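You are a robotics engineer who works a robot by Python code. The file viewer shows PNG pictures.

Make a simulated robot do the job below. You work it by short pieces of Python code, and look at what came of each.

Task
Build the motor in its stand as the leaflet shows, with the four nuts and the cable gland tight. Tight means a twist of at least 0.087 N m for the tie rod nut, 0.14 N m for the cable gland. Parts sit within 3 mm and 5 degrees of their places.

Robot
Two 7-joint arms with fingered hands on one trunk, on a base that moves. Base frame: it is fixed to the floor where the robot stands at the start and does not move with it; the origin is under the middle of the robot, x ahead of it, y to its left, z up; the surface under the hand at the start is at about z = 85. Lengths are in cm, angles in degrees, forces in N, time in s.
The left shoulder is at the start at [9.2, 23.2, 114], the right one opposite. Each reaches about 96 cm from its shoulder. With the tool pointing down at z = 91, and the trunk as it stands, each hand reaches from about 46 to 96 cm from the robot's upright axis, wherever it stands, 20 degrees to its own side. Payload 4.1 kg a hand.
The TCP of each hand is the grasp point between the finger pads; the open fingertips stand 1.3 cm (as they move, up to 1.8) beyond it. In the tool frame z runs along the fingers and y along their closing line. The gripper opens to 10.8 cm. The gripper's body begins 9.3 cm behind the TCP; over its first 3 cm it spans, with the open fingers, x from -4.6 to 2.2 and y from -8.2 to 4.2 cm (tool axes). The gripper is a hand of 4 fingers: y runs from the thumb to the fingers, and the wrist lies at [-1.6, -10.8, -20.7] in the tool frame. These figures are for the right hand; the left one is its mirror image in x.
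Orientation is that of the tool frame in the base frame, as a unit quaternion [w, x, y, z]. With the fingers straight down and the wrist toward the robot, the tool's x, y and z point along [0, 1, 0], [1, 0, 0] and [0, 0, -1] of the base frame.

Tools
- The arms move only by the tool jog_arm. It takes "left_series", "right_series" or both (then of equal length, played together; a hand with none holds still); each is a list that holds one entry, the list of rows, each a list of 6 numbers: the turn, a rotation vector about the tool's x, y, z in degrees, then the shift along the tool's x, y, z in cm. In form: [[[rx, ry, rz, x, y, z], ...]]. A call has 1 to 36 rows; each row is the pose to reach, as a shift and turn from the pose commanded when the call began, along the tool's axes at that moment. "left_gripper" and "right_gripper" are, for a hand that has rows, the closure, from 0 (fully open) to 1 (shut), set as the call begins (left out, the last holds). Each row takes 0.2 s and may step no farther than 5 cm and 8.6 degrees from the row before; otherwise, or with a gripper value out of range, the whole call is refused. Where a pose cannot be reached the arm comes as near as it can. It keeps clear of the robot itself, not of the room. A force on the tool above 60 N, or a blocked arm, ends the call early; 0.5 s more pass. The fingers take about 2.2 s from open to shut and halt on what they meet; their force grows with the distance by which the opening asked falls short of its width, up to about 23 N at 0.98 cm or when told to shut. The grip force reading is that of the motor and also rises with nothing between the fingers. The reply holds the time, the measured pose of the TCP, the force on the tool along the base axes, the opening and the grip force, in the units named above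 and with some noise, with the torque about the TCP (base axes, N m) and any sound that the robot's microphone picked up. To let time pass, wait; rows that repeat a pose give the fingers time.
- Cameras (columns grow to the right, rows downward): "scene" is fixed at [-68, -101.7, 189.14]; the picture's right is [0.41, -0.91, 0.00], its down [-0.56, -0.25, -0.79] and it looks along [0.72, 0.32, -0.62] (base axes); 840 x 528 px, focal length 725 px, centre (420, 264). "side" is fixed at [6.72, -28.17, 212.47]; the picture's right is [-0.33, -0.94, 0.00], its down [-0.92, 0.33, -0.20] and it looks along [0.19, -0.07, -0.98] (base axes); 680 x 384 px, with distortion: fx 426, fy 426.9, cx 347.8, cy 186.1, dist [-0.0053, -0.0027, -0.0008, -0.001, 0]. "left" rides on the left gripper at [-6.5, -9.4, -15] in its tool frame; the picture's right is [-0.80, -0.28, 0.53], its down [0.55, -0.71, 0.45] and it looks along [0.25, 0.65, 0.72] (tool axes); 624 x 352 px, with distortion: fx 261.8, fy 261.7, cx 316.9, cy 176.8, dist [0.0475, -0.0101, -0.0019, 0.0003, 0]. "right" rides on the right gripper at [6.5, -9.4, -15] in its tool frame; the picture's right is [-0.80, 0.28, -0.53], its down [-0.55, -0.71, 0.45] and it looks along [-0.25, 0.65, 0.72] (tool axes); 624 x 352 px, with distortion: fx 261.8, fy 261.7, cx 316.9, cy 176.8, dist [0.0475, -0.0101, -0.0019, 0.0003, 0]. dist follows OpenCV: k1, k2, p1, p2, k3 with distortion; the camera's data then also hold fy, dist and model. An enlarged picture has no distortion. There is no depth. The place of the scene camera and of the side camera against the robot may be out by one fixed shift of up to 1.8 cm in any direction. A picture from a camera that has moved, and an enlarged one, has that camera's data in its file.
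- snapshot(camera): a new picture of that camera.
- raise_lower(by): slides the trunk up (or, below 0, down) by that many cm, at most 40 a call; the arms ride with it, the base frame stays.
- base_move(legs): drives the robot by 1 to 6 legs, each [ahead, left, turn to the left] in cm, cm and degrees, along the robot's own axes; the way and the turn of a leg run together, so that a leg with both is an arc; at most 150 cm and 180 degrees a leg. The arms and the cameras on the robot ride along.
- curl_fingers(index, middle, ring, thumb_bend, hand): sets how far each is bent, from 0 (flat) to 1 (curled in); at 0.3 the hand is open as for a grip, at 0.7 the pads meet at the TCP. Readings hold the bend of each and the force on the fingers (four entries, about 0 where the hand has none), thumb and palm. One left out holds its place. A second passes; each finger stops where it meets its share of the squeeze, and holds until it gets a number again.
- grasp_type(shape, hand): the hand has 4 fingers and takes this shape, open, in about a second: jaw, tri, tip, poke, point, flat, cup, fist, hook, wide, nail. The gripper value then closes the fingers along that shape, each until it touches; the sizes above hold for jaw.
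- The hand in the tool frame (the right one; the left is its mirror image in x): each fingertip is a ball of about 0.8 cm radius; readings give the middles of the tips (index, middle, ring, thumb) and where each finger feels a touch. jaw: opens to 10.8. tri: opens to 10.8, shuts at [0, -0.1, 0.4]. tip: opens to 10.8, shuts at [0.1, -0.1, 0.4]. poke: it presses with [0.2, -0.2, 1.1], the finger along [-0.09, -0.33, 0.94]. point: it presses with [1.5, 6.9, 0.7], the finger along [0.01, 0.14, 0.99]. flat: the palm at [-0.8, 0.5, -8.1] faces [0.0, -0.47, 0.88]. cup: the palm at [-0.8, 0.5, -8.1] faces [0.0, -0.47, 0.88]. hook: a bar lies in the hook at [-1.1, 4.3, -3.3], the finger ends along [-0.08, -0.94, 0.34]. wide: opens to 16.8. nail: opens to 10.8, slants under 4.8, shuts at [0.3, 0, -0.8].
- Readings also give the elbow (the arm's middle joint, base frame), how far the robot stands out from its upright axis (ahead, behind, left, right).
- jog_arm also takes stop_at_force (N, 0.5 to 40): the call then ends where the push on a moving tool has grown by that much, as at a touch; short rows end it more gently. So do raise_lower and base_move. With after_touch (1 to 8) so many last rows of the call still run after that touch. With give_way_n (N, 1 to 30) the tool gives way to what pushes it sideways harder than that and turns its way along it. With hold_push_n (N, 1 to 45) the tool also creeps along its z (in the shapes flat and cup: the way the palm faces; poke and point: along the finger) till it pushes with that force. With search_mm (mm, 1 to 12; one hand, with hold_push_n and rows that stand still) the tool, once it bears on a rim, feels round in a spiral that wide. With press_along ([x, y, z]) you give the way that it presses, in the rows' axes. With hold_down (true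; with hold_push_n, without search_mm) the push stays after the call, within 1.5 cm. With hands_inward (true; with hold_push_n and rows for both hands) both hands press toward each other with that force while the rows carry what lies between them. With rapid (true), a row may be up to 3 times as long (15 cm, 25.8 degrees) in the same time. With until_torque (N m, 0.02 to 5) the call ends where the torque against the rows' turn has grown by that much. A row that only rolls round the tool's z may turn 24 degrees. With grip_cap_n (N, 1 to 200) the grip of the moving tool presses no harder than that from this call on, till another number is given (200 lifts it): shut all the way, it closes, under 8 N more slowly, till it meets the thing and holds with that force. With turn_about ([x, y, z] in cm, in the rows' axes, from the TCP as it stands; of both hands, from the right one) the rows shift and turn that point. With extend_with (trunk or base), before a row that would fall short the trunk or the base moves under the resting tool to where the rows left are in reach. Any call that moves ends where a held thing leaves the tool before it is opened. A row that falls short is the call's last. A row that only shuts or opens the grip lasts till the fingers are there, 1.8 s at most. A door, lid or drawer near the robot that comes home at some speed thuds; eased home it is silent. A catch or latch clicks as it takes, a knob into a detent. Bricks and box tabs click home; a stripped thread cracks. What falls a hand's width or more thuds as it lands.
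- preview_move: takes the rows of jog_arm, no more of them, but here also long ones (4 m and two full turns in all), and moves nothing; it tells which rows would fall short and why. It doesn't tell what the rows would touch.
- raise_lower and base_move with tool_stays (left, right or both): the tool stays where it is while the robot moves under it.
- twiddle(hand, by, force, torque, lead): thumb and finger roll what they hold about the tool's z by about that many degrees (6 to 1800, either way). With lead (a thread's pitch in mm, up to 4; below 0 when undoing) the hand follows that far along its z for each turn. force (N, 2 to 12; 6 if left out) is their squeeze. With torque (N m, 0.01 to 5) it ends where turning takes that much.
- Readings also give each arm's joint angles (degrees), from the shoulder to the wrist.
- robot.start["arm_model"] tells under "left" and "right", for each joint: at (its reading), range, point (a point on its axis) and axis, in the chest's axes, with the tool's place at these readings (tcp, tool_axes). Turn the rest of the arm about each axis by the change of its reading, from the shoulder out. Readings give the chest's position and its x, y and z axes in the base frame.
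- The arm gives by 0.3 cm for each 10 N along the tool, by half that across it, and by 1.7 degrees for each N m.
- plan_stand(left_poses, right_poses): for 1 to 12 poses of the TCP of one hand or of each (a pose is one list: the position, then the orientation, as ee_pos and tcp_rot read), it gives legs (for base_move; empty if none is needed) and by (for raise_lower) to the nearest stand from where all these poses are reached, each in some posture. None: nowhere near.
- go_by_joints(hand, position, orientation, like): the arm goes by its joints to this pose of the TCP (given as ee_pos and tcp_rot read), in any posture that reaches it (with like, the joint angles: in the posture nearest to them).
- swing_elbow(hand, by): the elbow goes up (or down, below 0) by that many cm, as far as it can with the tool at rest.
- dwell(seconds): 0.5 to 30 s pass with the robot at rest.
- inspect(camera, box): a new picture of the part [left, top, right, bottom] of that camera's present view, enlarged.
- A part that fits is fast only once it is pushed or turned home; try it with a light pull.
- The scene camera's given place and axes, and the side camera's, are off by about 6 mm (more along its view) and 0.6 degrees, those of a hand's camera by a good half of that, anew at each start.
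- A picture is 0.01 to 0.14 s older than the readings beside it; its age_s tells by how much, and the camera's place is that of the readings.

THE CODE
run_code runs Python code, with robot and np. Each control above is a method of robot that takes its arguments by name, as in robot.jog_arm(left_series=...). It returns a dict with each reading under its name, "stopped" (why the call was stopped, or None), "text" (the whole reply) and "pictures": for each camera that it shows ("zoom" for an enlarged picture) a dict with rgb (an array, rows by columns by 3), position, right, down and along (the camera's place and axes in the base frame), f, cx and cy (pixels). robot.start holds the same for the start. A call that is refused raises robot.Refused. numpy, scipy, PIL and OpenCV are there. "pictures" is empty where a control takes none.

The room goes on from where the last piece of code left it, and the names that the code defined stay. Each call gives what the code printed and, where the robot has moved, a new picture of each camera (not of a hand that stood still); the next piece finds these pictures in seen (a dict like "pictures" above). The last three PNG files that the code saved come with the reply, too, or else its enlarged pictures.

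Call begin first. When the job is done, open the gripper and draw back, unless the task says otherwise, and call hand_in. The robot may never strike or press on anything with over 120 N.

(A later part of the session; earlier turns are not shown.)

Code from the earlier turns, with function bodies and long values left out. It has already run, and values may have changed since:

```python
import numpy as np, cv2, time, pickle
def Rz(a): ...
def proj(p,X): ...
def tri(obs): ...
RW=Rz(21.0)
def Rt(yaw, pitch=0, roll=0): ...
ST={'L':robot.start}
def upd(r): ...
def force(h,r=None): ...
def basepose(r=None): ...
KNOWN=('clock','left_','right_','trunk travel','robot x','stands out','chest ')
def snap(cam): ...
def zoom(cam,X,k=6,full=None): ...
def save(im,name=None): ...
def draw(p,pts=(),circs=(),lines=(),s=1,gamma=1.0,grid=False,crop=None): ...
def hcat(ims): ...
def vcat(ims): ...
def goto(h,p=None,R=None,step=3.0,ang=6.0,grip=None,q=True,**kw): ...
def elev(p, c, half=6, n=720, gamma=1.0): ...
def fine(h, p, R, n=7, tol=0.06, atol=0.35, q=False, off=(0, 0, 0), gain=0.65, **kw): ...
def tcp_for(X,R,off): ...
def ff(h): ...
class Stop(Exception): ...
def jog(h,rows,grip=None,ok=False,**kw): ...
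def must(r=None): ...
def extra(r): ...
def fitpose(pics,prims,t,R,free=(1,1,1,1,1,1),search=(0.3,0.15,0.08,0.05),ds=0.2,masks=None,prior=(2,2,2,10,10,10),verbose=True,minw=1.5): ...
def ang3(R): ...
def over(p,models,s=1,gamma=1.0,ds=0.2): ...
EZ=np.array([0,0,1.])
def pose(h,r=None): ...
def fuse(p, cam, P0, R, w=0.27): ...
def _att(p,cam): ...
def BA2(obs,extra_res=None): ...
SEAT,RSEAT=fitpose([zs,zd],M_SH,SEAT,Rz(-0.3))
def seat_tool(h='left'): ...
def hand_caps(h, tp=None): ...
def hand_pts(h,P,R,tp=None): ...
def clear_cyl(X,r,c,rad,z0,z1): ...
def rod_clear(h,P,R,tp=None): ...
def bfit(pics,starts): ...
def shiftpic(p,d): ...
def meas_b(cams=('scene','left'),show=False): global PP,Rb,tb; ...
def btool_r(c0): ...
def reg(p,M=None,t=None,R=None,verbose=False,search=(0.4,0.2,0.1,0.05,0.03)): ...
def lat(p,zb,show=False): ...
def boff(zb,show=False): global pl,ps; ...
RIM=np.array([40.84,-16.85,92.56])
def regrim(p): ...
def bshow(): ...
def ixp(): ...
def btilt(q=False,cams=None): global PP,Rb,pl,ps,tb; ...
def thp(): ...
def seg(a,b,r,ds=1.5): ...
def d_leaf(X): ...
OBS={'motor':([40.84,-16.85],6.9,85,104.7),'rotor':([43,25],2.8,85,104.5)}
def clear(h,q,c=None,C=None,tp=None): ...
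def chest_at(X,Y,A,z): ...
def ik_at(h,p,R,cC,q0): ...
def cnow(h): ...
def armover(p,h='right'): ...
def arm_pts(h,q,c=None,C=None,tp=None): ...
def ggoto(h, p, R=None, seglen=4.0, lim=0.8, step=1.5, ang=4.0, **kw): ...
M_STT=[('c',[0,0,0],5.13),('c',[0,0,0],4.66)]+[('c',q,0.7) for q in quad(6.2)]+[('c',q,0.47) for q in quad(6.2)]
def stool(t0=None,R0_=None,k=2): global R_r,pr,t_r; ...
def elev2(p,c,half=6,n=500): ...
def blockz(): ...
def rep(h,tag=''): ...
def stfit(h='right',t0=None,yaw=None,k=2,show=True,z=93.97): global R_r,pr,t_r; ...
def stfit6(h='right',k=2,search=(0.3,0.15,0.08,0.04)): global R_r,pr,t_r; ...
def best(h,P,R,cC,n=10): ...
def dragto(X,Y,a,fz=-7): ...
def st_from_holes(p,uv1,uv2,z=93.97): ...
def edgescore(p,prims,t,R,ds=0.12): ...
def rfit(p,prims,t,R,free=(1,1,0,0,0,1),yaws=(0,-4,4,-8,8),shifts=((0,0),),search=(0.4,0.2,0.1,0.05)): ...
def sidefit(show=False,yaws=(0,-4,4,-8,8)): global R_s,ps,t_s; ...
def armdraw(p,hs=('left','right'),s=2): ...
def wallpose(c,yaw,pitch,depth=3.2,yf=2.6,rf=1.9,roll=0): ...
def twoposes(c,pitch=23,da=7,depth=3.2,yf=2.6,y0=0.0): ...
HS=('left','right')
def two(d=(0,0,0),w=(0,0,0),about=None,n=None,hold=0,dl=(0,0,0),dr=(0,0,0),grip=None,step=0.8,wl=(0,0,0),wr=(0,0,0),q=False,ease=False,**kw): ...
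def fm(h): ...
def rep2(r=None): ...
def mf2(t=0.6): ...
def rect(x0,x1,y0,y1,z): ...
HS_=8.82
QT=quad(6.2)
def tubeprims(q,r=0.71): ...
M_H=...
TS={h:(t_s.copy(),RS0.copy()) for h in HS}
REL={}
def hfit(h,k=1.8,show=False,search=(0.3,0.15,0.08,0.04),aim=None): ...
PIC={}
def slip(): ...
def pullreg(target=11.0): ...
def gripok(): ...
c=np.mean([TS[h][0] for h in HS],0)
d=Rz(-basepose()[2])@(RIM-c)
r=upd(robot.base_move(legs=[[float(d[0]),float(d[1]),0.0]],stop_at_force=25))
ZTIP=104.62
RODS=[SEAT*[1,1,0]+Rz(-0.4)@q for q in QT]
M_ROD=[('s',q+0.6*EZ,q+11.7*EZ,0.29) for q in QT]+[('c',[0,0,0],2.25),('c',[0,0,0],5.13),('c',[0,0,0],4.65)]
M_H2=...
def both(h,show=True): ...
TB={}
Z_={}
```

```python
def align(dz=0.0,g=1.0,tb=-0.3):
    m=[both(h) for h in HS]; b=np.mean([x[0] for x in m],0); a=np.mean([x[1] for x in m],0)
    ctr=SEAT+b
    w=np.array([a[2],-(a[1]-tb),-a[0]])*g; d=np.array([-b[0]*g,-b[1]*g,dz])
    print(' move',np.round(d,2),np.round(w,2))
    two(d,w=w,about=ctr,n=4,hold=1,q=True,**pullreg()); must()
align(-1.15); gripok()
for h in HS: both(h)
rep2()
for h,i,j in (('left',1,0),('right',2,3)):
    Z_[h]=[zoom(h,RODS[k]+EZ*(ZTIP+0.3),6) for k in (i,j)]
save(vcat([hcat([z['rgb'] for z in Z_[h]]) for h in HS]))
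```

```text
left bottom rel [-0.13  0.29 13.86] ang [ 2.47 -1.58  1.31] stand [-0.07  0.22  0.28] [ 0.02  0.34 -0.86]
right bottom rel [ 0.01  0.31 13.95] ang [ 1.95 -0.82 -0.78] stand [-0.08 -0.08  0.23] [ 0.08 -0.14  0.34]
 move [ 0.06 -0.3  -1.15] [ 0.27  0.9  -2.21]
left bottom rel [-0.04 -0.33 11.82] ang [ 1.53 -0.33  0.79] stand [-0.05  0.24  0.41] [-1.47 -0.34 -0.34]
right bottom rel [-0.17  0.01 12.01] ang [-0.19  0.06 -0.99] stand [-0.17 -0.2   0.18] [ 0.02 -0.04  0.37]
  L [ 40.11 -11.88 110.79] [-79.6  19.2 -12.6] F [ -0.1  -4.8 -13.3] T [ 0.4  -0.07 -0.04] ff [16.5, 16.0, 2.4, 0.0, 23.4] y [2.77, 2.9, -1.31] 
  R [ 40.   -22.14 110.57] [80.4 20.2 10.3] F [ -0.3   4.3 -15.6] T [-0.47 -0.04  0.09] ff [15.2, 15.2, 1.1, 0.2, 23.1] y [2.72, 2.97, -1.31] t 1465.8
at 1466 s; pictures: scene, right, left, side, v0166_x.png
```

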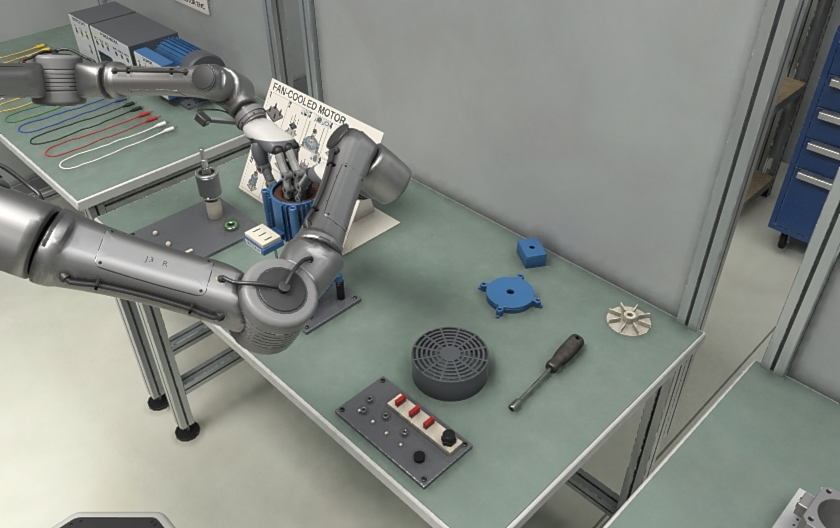

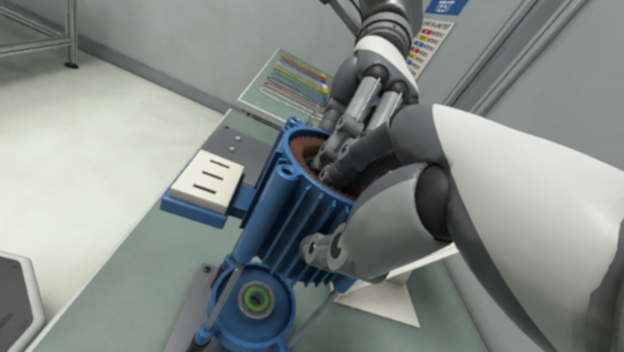

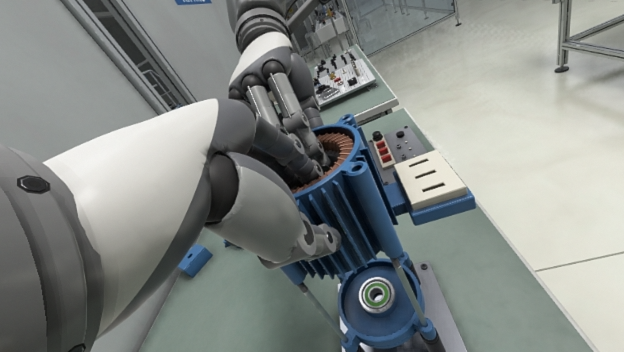

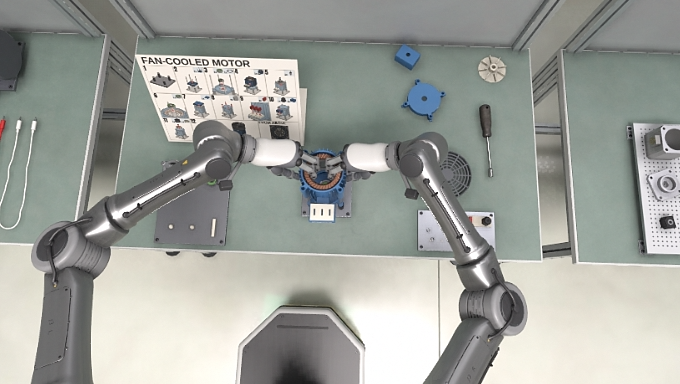

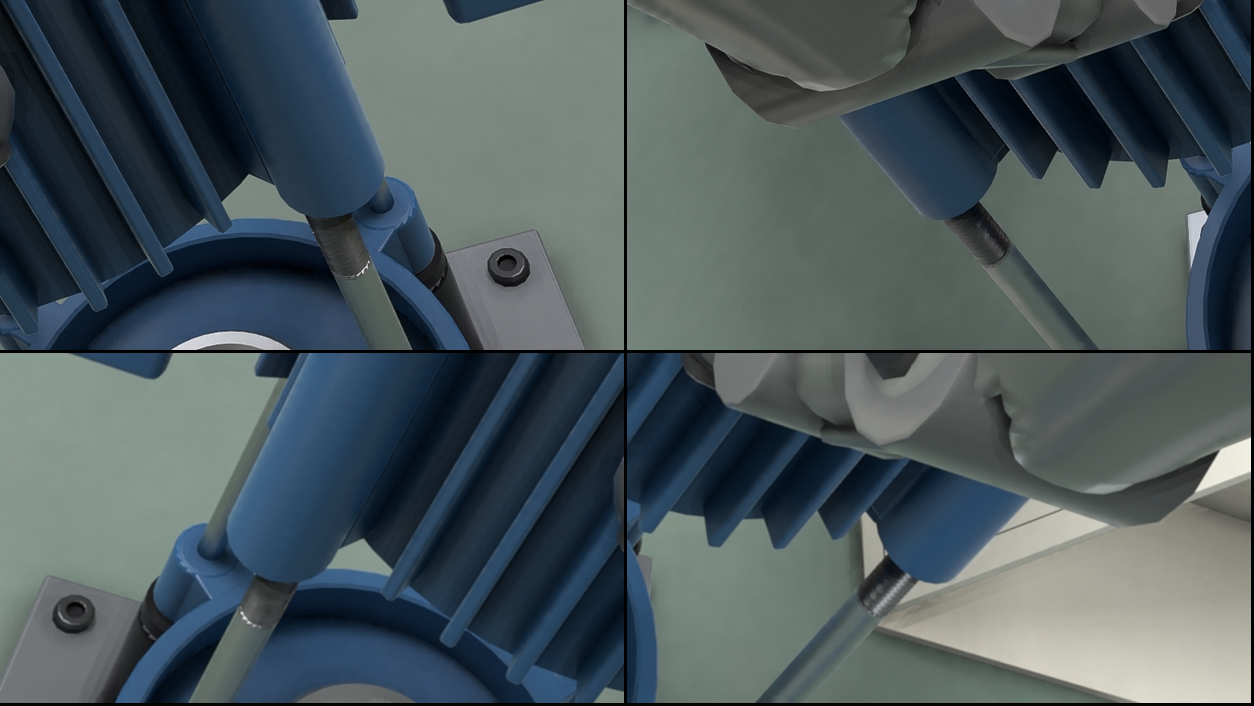

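```python
two((0.13,0.15,0.05),n=2,hold=2,dl=(0,0.15,0),dr=(0,-0.15,0)); must()
for i in range(5):
    two((0,0,-0.3),n=2,hold=2,q=True,**pullreg(10)); must()
    fl,fr=[RW@np.array(ST['L'][h+'_mean force']) for h in HS]; print(i,'z',round(pose('right')[0][2],2),'sum',np.round(fl+fr,1),'L',np.round(fl,1),'R',np.round(fr,1))
    if fl[2]+fr[2]>-21: break
for h in HS: both(h)
rep2()
for h,i,j in (('left',1,0),('right',2,3)):
    Z_[h]=[zoom(h,RODS[k]+EZ*(ZTIP-0.7),6) for k in (i,j)]
save(vcat([hcat([z['rgb'] for z in Z_[h]]) for h in HS]))
```

```text
L [ 40.21 -11.62 110.84] [-79.6  19.2 -12.6] F [  0.7  -7.8 -15.1] T [ 0.41 -0.11 -0.04] ff [17.7, 16.9, 2.4, 0.0, 22.2] y [2.77, 2.9, -1.31] 
  R [ 40.16 -21.94 110.59] [80.4 20.2 10.3] F [ -1.4   8.  -14.8] T [-0.47 -0.02  0.09] ff [16.2, 16.4, 0.7, 0.1, 22.1] y [2.99, 2.97, -1.31] t 1467.1 
0 z 110.4 sum [  0.1   0.1 -28.5] L [  0.1  -8.  -14.6] R [ -0.    8.1 -13.8]
1 z 110.17 sum [ -0.3   0.1 -28.5] L [ -0.6  -8.5 -14.4] R [  0.3   8.6 -14.1]
2 z 109.88 sum [ -1.4  -1.6 -28.7] L [ -0.2  -9.6 -15.2] R [ -1.2   8.  -13.4]
  L [ 40.1  -11.31 110.52] [-79.7  19.8 -12.4] F [-0.8  0.1  0.6] T [ 0.03 -0.04  0.04] ff [0.0, 0.0, 0.0, 0.0, 0.1] y [1.7, 1.27, -0.54] 
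  R [ 40.32 -22.21 110.29] [80.3 21.1 10.2] F [ 0.3 -1.3 -0.2] T [ 0.01 -0.01  0.01] ff [0.0, 0.0, 0.0, 0.1, 0.1] y [1.67, 1.35, -0.57] t 1472.2 stopped in row 4 (left hand): the held thing left the tool; the commanded pose is now the measured one
Traceback (most recent call last):
  File "code215", line 3, in <module>
    two((0,0,-0.3),n=2,hold=2,q=True,**pullreg(10)); must()
                                                     ~~~~^^
Stop: stopped in row 4 (left hand): the held thing left the tool; the commanded pose is now the measured one
at 1472 s; pictures: scene, right, left, side
```

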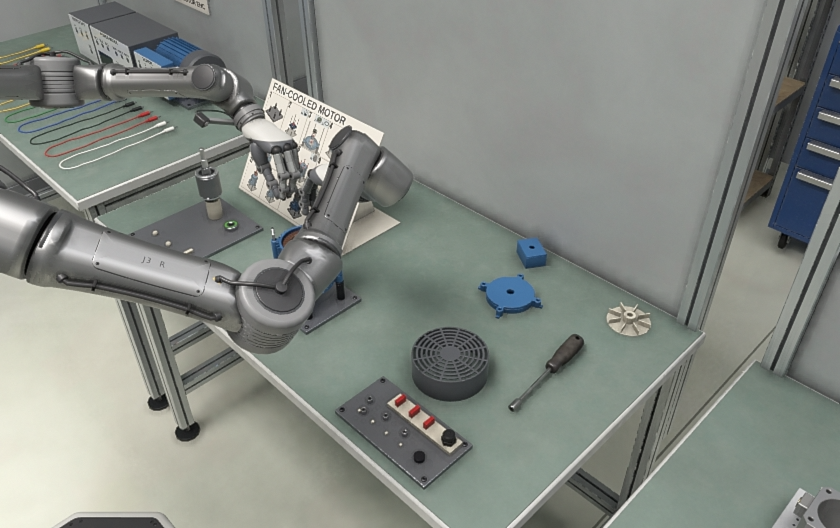

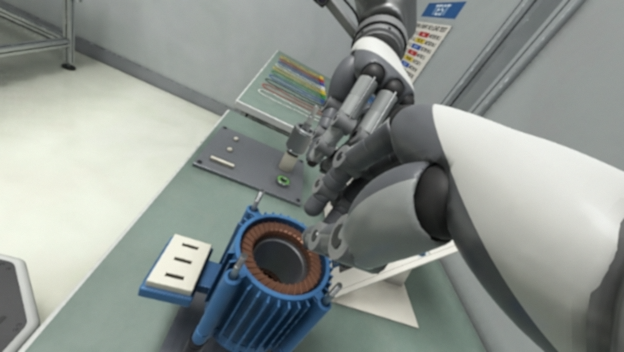

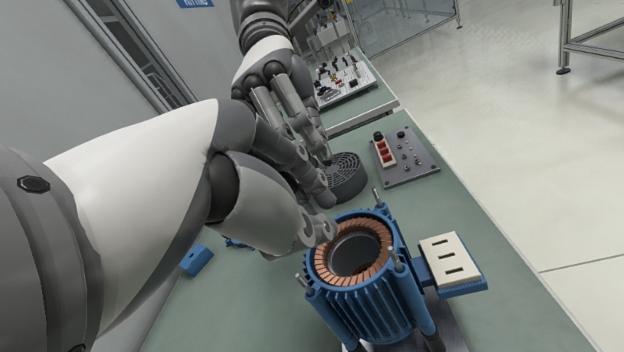

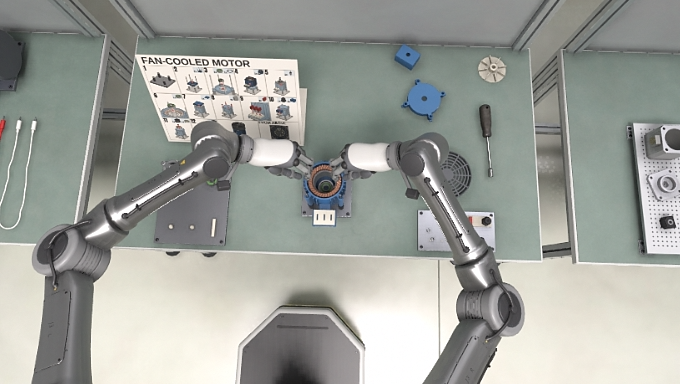

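```python
print(ST['L']['text'][-900:])
t=np.array([40.84,-16.85,101.4]); 
ps=zoom('side',t+[-2,0,-2],5); t1,R1=rfit(ps,M_STT,t,Rz(-0.4),yaws=(0,)); print(t1,ang3(R1))
pl=zoom('left',t+[-3,0,-4],2.2); pr=zoom('right',t+[-3,0,-4],2.2)
save(hcat([pl['rgb'],pr['rgb']])); save(draw(zoom('side',t+[0,0,-3],6),s=1.6))
```

```text
ce: [-0.55, -0.89, -0.44]
right_torque: [0.01, -0.01, 0.01]
right_gripper_width: 0.56
right_grip_force: 0.1
right_shape: tri
right_bend: [0.63, 0.66, 0.95, 0.7]
right_finger forces: [0.0, 0.0, 0.0, 0.1, 0.1, 0.0]
right_fingertips: [[0.99, 1.67, 0.43], [-0.9, 1.35, 0.48], [-2.73, -0.84, -6.0], [0.07, -0.57, 0.29]]
right_joint angles: [43.9, 45.3, -32.1, 86.1, 110.1, -70.3, -50.0]
right_elbow: [-9.88, -52.33, 124.82]
left joints allow a turn about the tool's z of: [70.0, -200.0]
right joints allow a turn about the tool's z of: [200.0, -130.0]
trunk travel left (down, up): [-92.1, 1.9]
robot x, y, heading: [-24.92, 3.15, -21.1]
stands out: [72.7, 28.9, 44.0, 55.0]
chest position: [-24.17, 3.07, 141.25]
chest axes: [[0.933, -0.3599, -0.0052], [0.3599, 0.933, 0.0009], [0.0046, -0.0028, 1.0]]
stopped in row 4 (left hand): the held thing left the tool; the commanded pose is now the measured one
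[ 40.776 -16.844 101.4  ] [0.103 0.    0.   ]
at 1472 s; pictures: v0167_x.png, v0168_x.png
```

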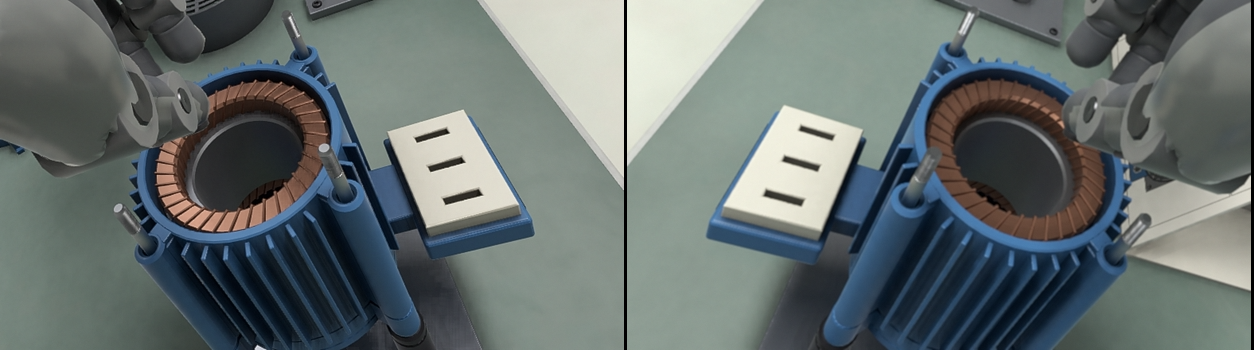

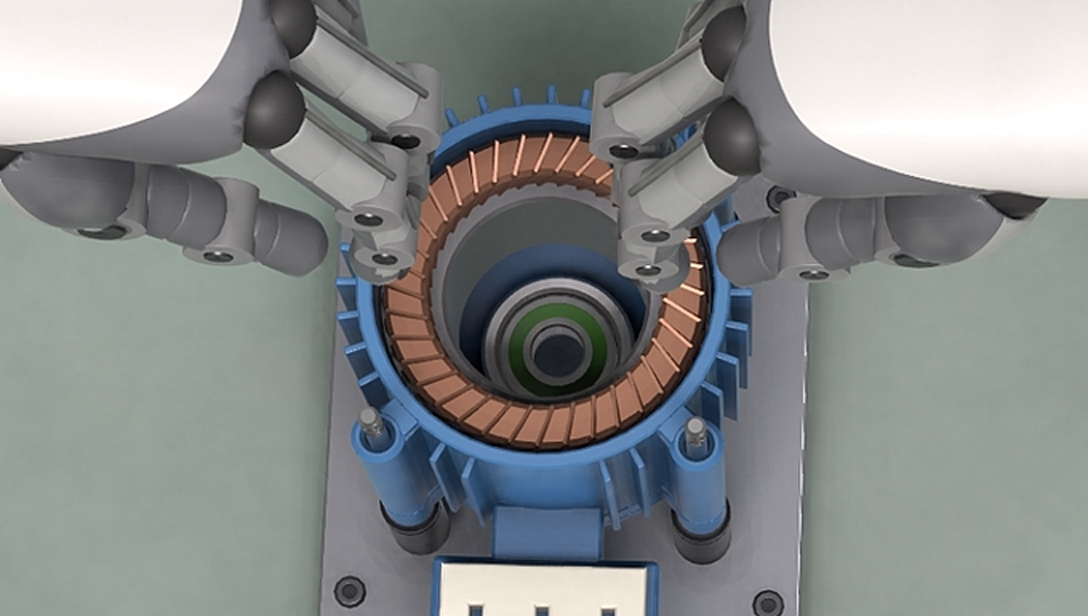

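```python
print([l for l in ST['L']['text'].split('\n') if not l.startswith(KNOWN)])
for p,h in ((pl,'left'),(pr,'right')):
    t2,R2=fitpose([p],M_H[h]+M_STT[:2],t,Rz(0),search=(0.4,0.2,0.1,0.05),ds=0.1)
two((0,0,5),dl=(0,8,0),dr=(0,-8,0),n=5,grip=0.5,q=True)
goto('right',[42,-38,118],Rt(70,10),step=3)
ggoto('left',[40,10,118],Rt(-60,10),seglen=8,step=3)
pl=snap('left'); ROT=np.array([43,25,100.])
save(zoom('side',ROT,6)['rgb']); save(zoom('scene',ROT-[0,0,3],6)['rgb'])
```

```text
["left joints allow a turn about the tool's z of: [70.0, -200.0]", "right joints allow a turn about the tool's z of: [200.0, -130.0]", 'stopped in row 4 (left hand): the held thing left the tool; the commanded pose is now the measured one']
fit t [ 40.71 -16.59 101.83] yaw/tilt [ 0.51 -0.82  0.19] inliers 723/1260
fit t [ 40.79 -17.1  101.81] yaw/tilt [-0.53 -0.73 -0.26] inliers 699/1260
L p [ 39.95   9.91 117.95] ypr [-60.1  10.4   0.1] F [0.6 0.  0. ] T [ 0.02  0.02 -0.01] w 5.33 g 0.0 stop: None
left {'leafA': 35.5, 'leafH': 26.6, 'wall': 46.5, 'table': 39.1, 'motor': 36.9, 'rotor': 24.2} elb [  8.5  46.9 136.5]
at 1479 s; pictures: scene, right, left, side, v0169_x.png, v0170_x.png
```

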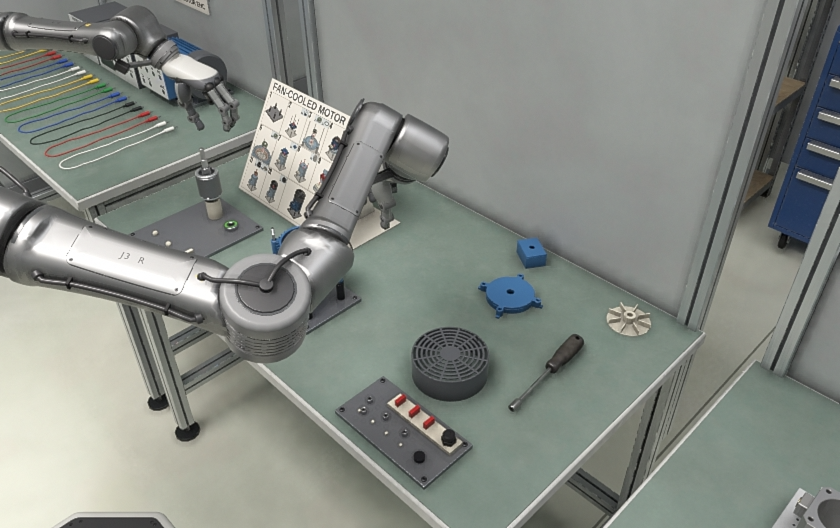

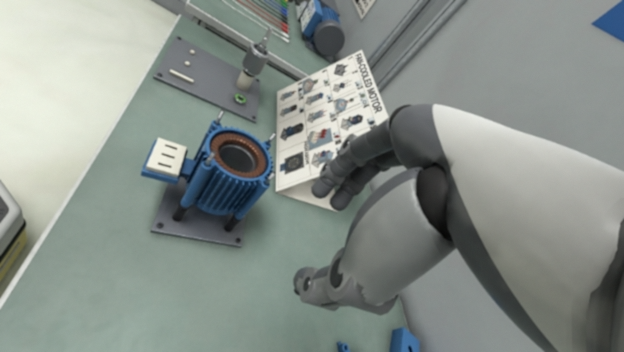

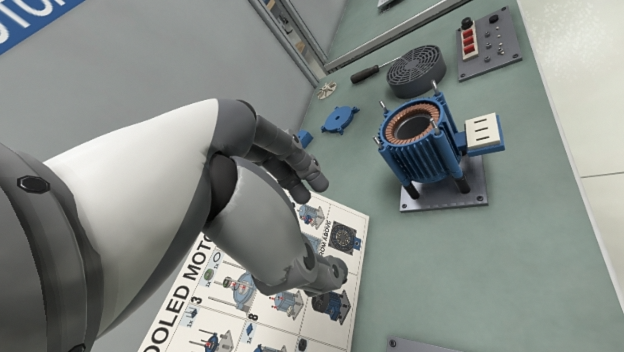

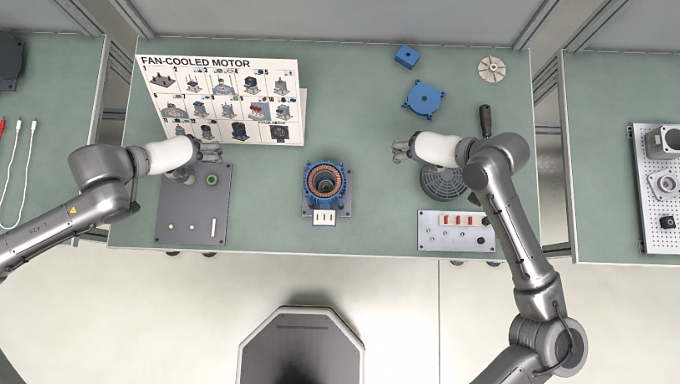

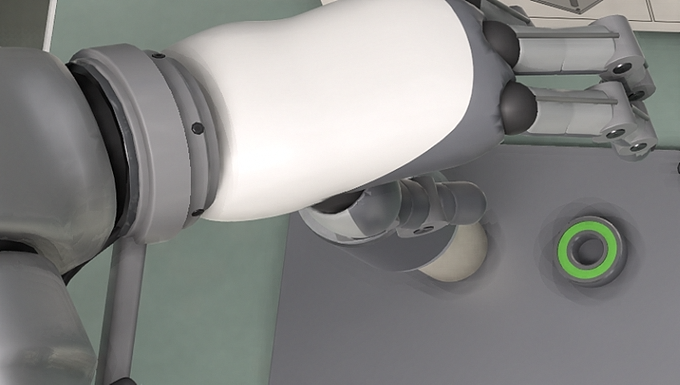

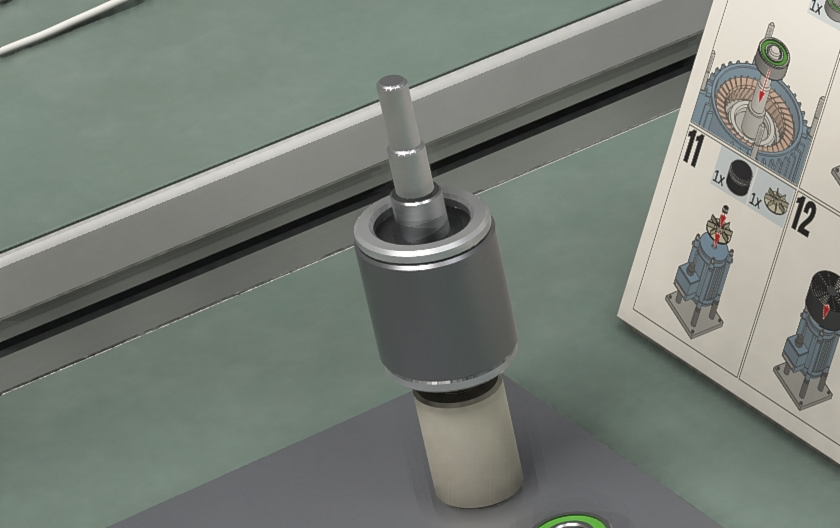

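```python
OBS['motor']=([40.84,-16.85],7.0,85,104.7)
ggoto('right',[45,-34,97],Rt(80,25),seglen=8,step=3)
ggoto('left',[39,37,113],Rt(-55,10),seglen=10,step=3)
ggoto('left',[42,36,105],Rt(-55,20),seglen=10,step=3)
pr=zoom('right',[39.5,-21,93],4); save(draw(pr,s=2,gamma=0.7))
pl=zoom('left',ROT-[0,0,3],1.6); save(draw(pl,s=2,grid=True))
```

```text
R p [ 44.92 -34.04  97.14] ypr [79.9 25.1 -0.1] F [ 0.9  0.  -0.6] T [ 0.02 -0.02  0.  ] w 5.28 g 0.1 stop: None
right {'leafA': 39.5, 'leafH': 25.0, 'wall': 41.8, 'table': 15.7, 'motor': 20.0, 'rotor': 65.7} elb [ 10.4 -49.1 121.8]
L p [ 39.21  37.15 113.2 ] ypr [-55.   10.    0.4] F [-0.2  0.2 -0.2] T [0. 0. 0.] w 5.34 g 0.0 stop: None
left {'leafA': 37.0, 'leafH': 24.8, 'wall': 47.3, 'table': 34.4, 'motor': 57.0, 'rotor': 26.7} elb [ -1.8  53.6 138.8]
L p [ 42.24  35.93 105.04] ypr [-54.7  20.1  -0.2] F [ 0.1  0.3 -0.4] T [ 0.04 -0.01  0.01] w 5.34 g 0.1 stop: None
left {'leafA': 31.0, 'leafH': 18.3, 'wall': 44.6, 'table': 24.2, 'motor': 54.3, 'rotor': 19.9} elb [  0.1  51.1 130.9]
at 1489 s; pictures: scene, right, left, side, v0171_x.png, v0172_x.png
```

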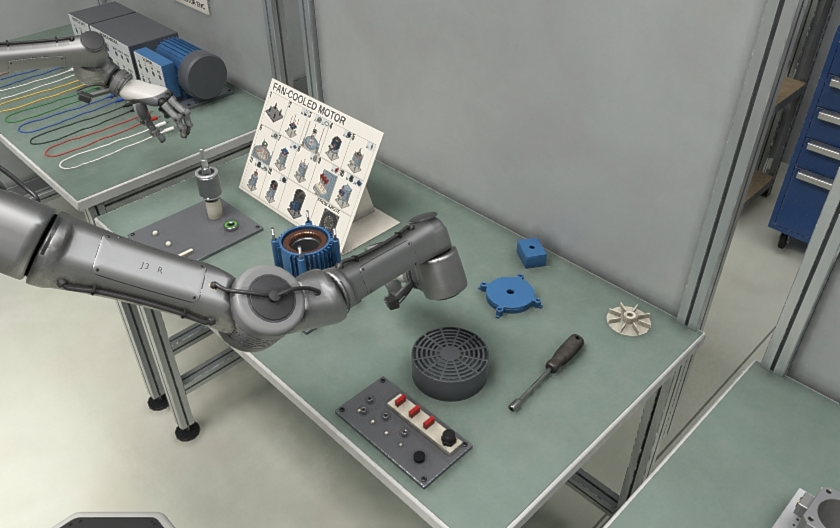

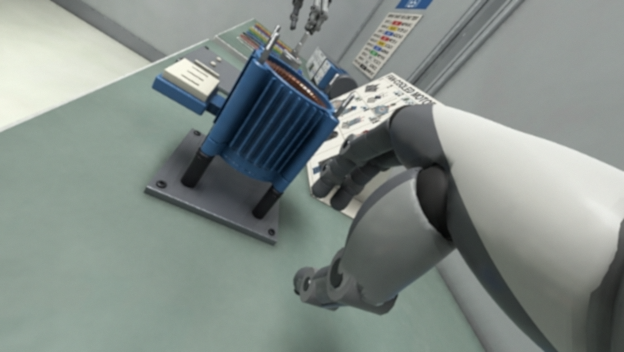

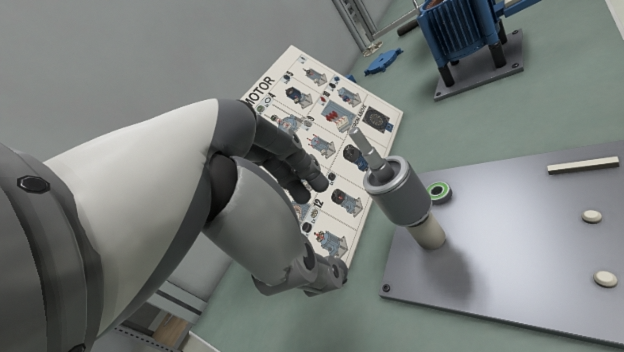

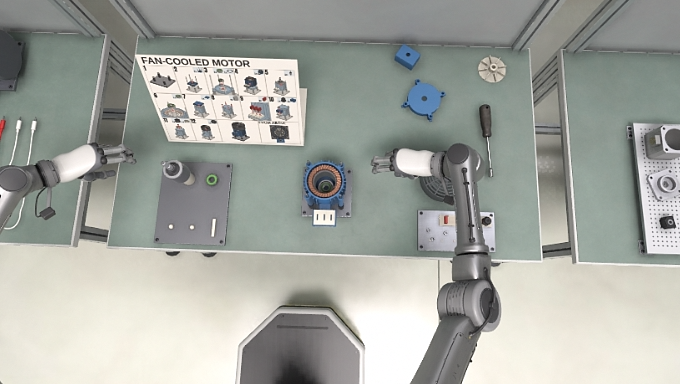

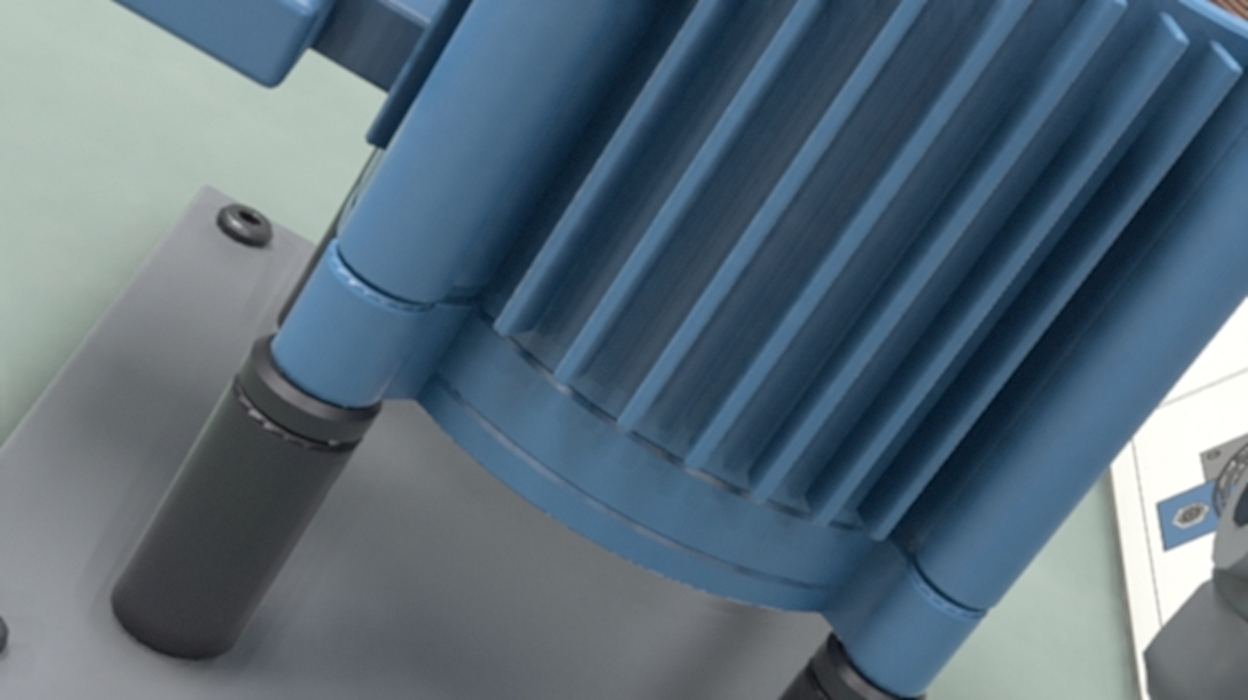

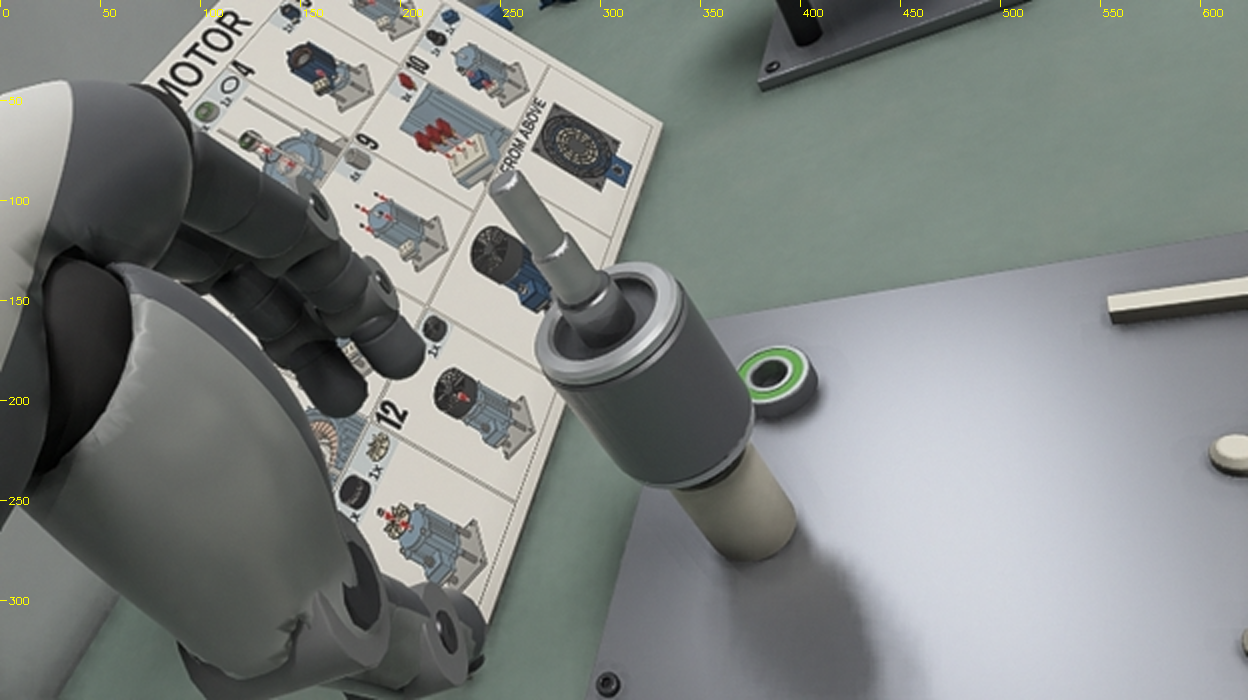

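```python
import inspect
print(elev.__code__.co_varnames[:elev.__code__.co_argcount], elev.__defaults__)
psd=zoom('side',ROT,6); psc=zoom('scene',ROT-[0,0,3],6)
save(hcat([draw(psd,s=1.2,grid=True),draw(psc,grid=True)]))
X,e=tri([(pl,(252.5,90.5)),(psc,(392,82))]); print(X,e)
def leafpt(u,v): return np.array([55.4,32.8,85.3])+np.array([0,-42,0])*u+np.array([14.95,0,26.25])*v
ims=[zoom('side',leafpt(0.89,0.72),6)['rgb'],zoom('side',leafpt(0.2,0.45),6)['rgb']]
save(hcat([cv2.resize(i,None,fx=1.4,fy=1.4,interpolation=cv2.INTER_CUBIC) for i in ims]))
```

```text
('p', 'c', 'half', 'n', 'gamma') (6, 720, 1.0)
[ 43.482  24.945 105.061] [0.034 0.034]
at 1489 s; pictures: v0173_x.png, v0174_x.png
```

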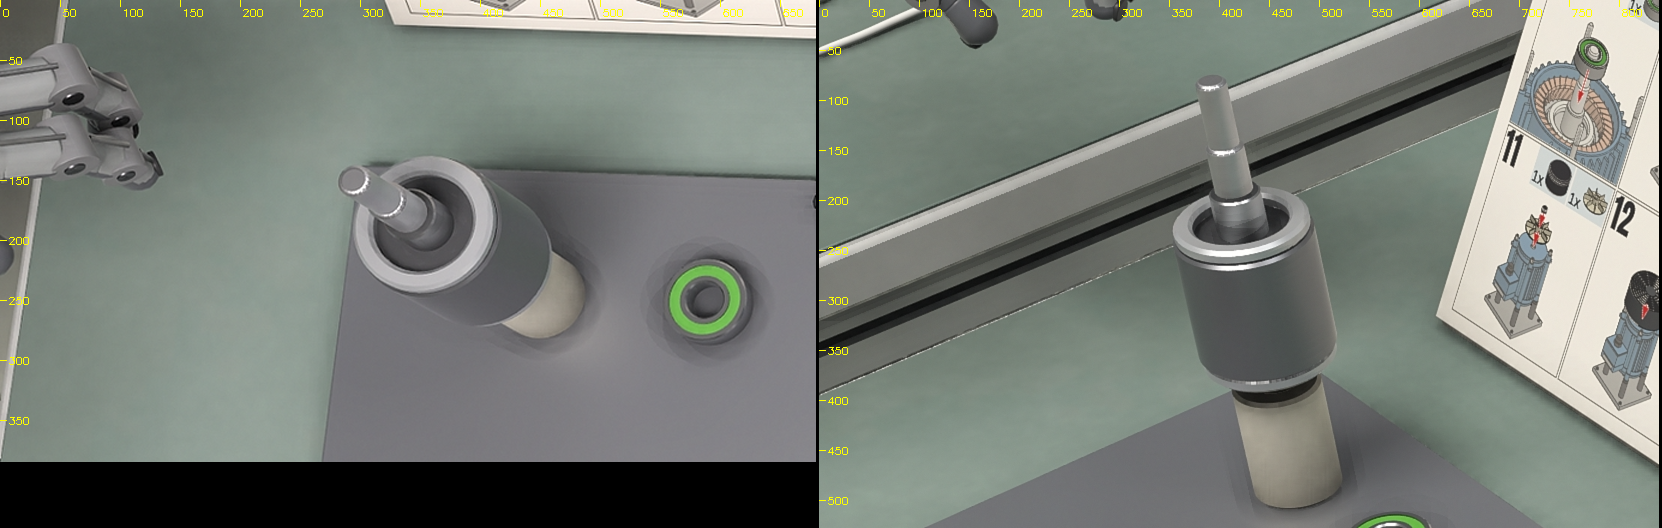

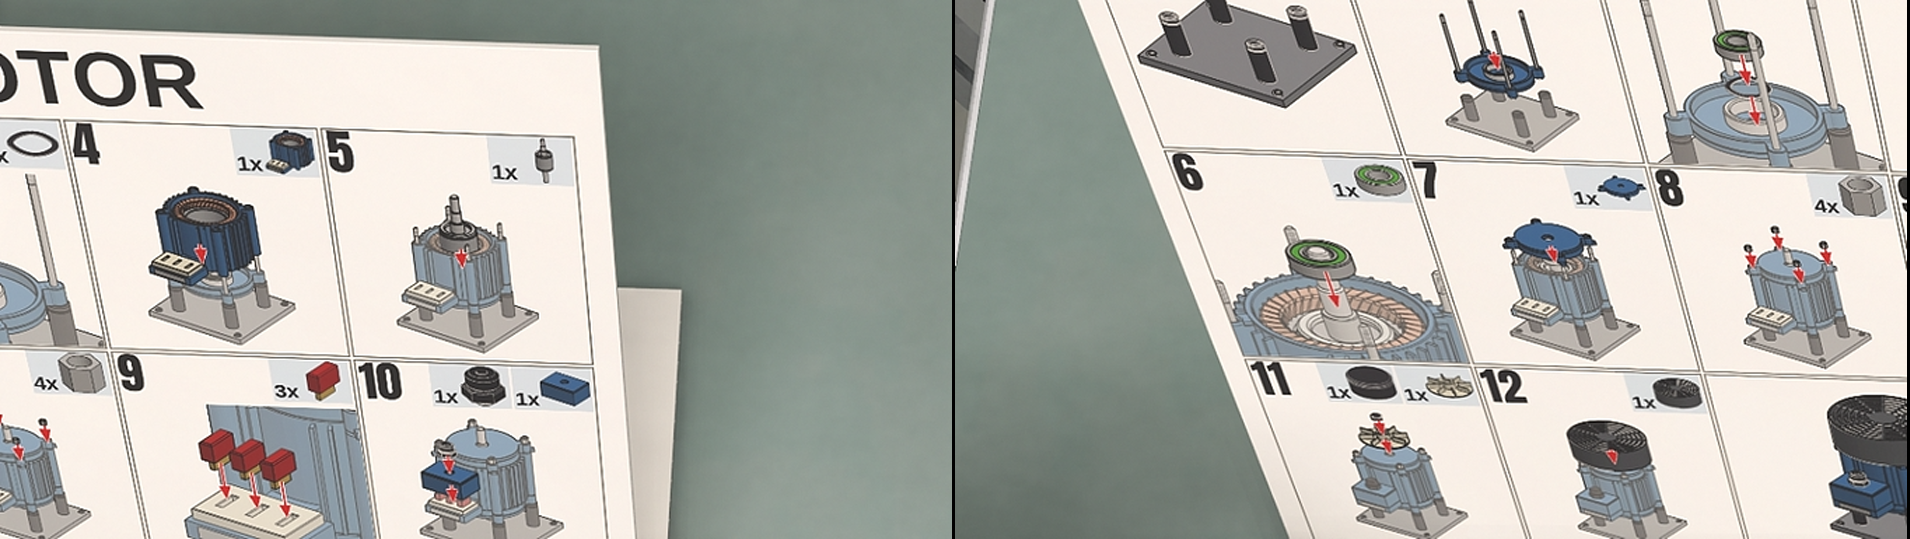

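```python
RT=X.copy()
pl2=zoom('left',RT-[0,0,3.5],3.2); pl3=zoom('left',RT-[0,0,13],3.2)
save(hcat([elev(pl2,RT-[0,0,3.5],half=5,n=760),elev(psc,RT-[0,0,3.5],half=5,n=760)]))
save(hcat([elev(pl3,RT-[0,0,13.5],half=7,n=760),elev(psc,RT-[0,0,13.5],half=7,n=760)]))
```

```text
at 1489 s; pictures: v0175_x.png, v0176_x.png
```

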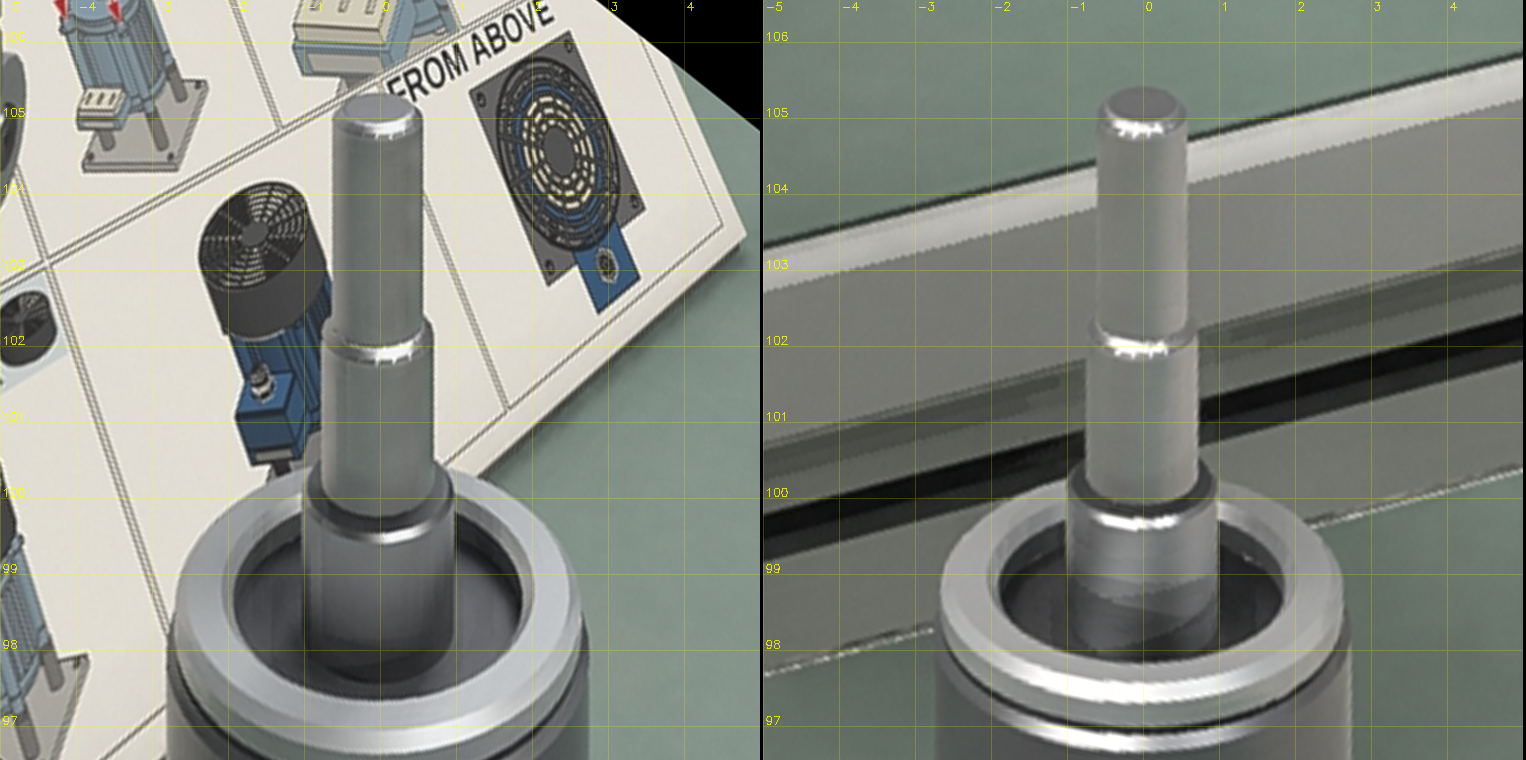

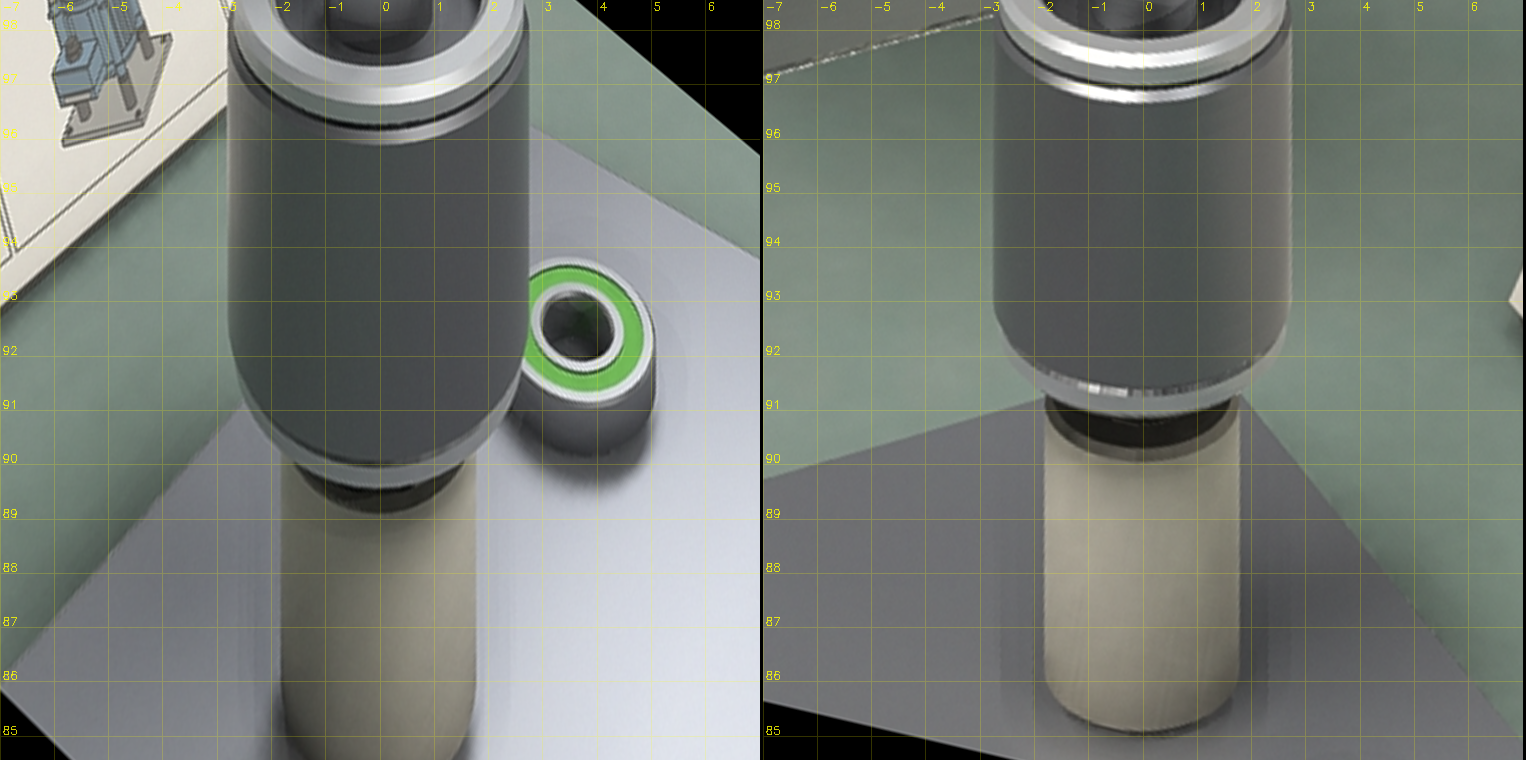

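```python
M_ROT=[('s',[0,0,-0.25],[0,0,-2.7],0.6),('s',[0,0,-3.1],[0,0,-4.7],0.745),('s',[0,0,-7.1],[0,0,-11.8],2.77),('c',[0,0,-6.3],2.62,'far'),('c',[0,0,-6.2],1.92),('c',[0,0,-0.06],0.56,'far')]
RT=np.array([43.48,24.95,105.1])
tt,RR=fitpose([zoom('left',RT-[0,0,5],2.2),zoom('scene',RT-[0,0,6],6),zoom('side',RT-[0,0,6],6)],M_ROT,RT,np.eye(3),free=(1,1,1,1,1,0),search=(0.2,0.1,0.05),ds=0.1)
RT=tt.copy()
RG=Rt(-50,0); offR=np.array([0.0,0.2,0.38])
Gp=RT-[0,0,3.9]
jog('left',[[0]*6]*2,grip=0.6)
goto('left',[42,33,111],RG,step=2.5)
goto('left',tcp_for(Gp+7*EZ,RG,offR),RG,step=2.5); fine('left',Gp+7*EZ,RG,off=offR,n=3)
def rtool(t0,show=True,M=None,k=2.2,aim=-4):
    p=zoom('left',t0+aim*EZ,k); Ph,Rh=p['hand']; t,R=fitpose([p],M or M_ROT,t0,np.eye(3),free=(1,1,0,0,0,0),search=(0.3,0.15,0.08,0.04),ds=0.1)
    if show: save(over(p,[(M or M_ROT,t,R)],s=1.5))
    return t,Rh.T@(t-Ph)
print(rtool(RT)); ff('left')
```

```text
fit t [ 43.46  25.02 105.09] yaw/tilt [-0.   -0.25  0.09] inliers 476/1163
fine 3 err [-0.15  0.13 -0.14] L p [ 43.18  25.3  108.43] ypr [-49.8  -0.4  -0.1] F [ 1.4 -0.5  0.1] T [ 0.04 -0.01 -0.04] w 4.45 g 0.0 stop: None
fit t [ 43.35  25.22 105.09] yaw/tilt [0. 0. 0.] inliers 144/387
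(array([ 43.348,  25.217, 105.089]), array([0.063, 0.152, 3.342]))
  tips [[-0.92, 2.91, 0.38], [0.85, 2.86, 0.4], [2.75, -0.82, -5.94], [0.18, -3.01, 0.23]] ff [0.0, 0.0, 0.0, 0.0, 0.1, 0.0] w 4.45 g 0.0
at 1495 s; pictures: scene, left, side, v0177_x.png
```

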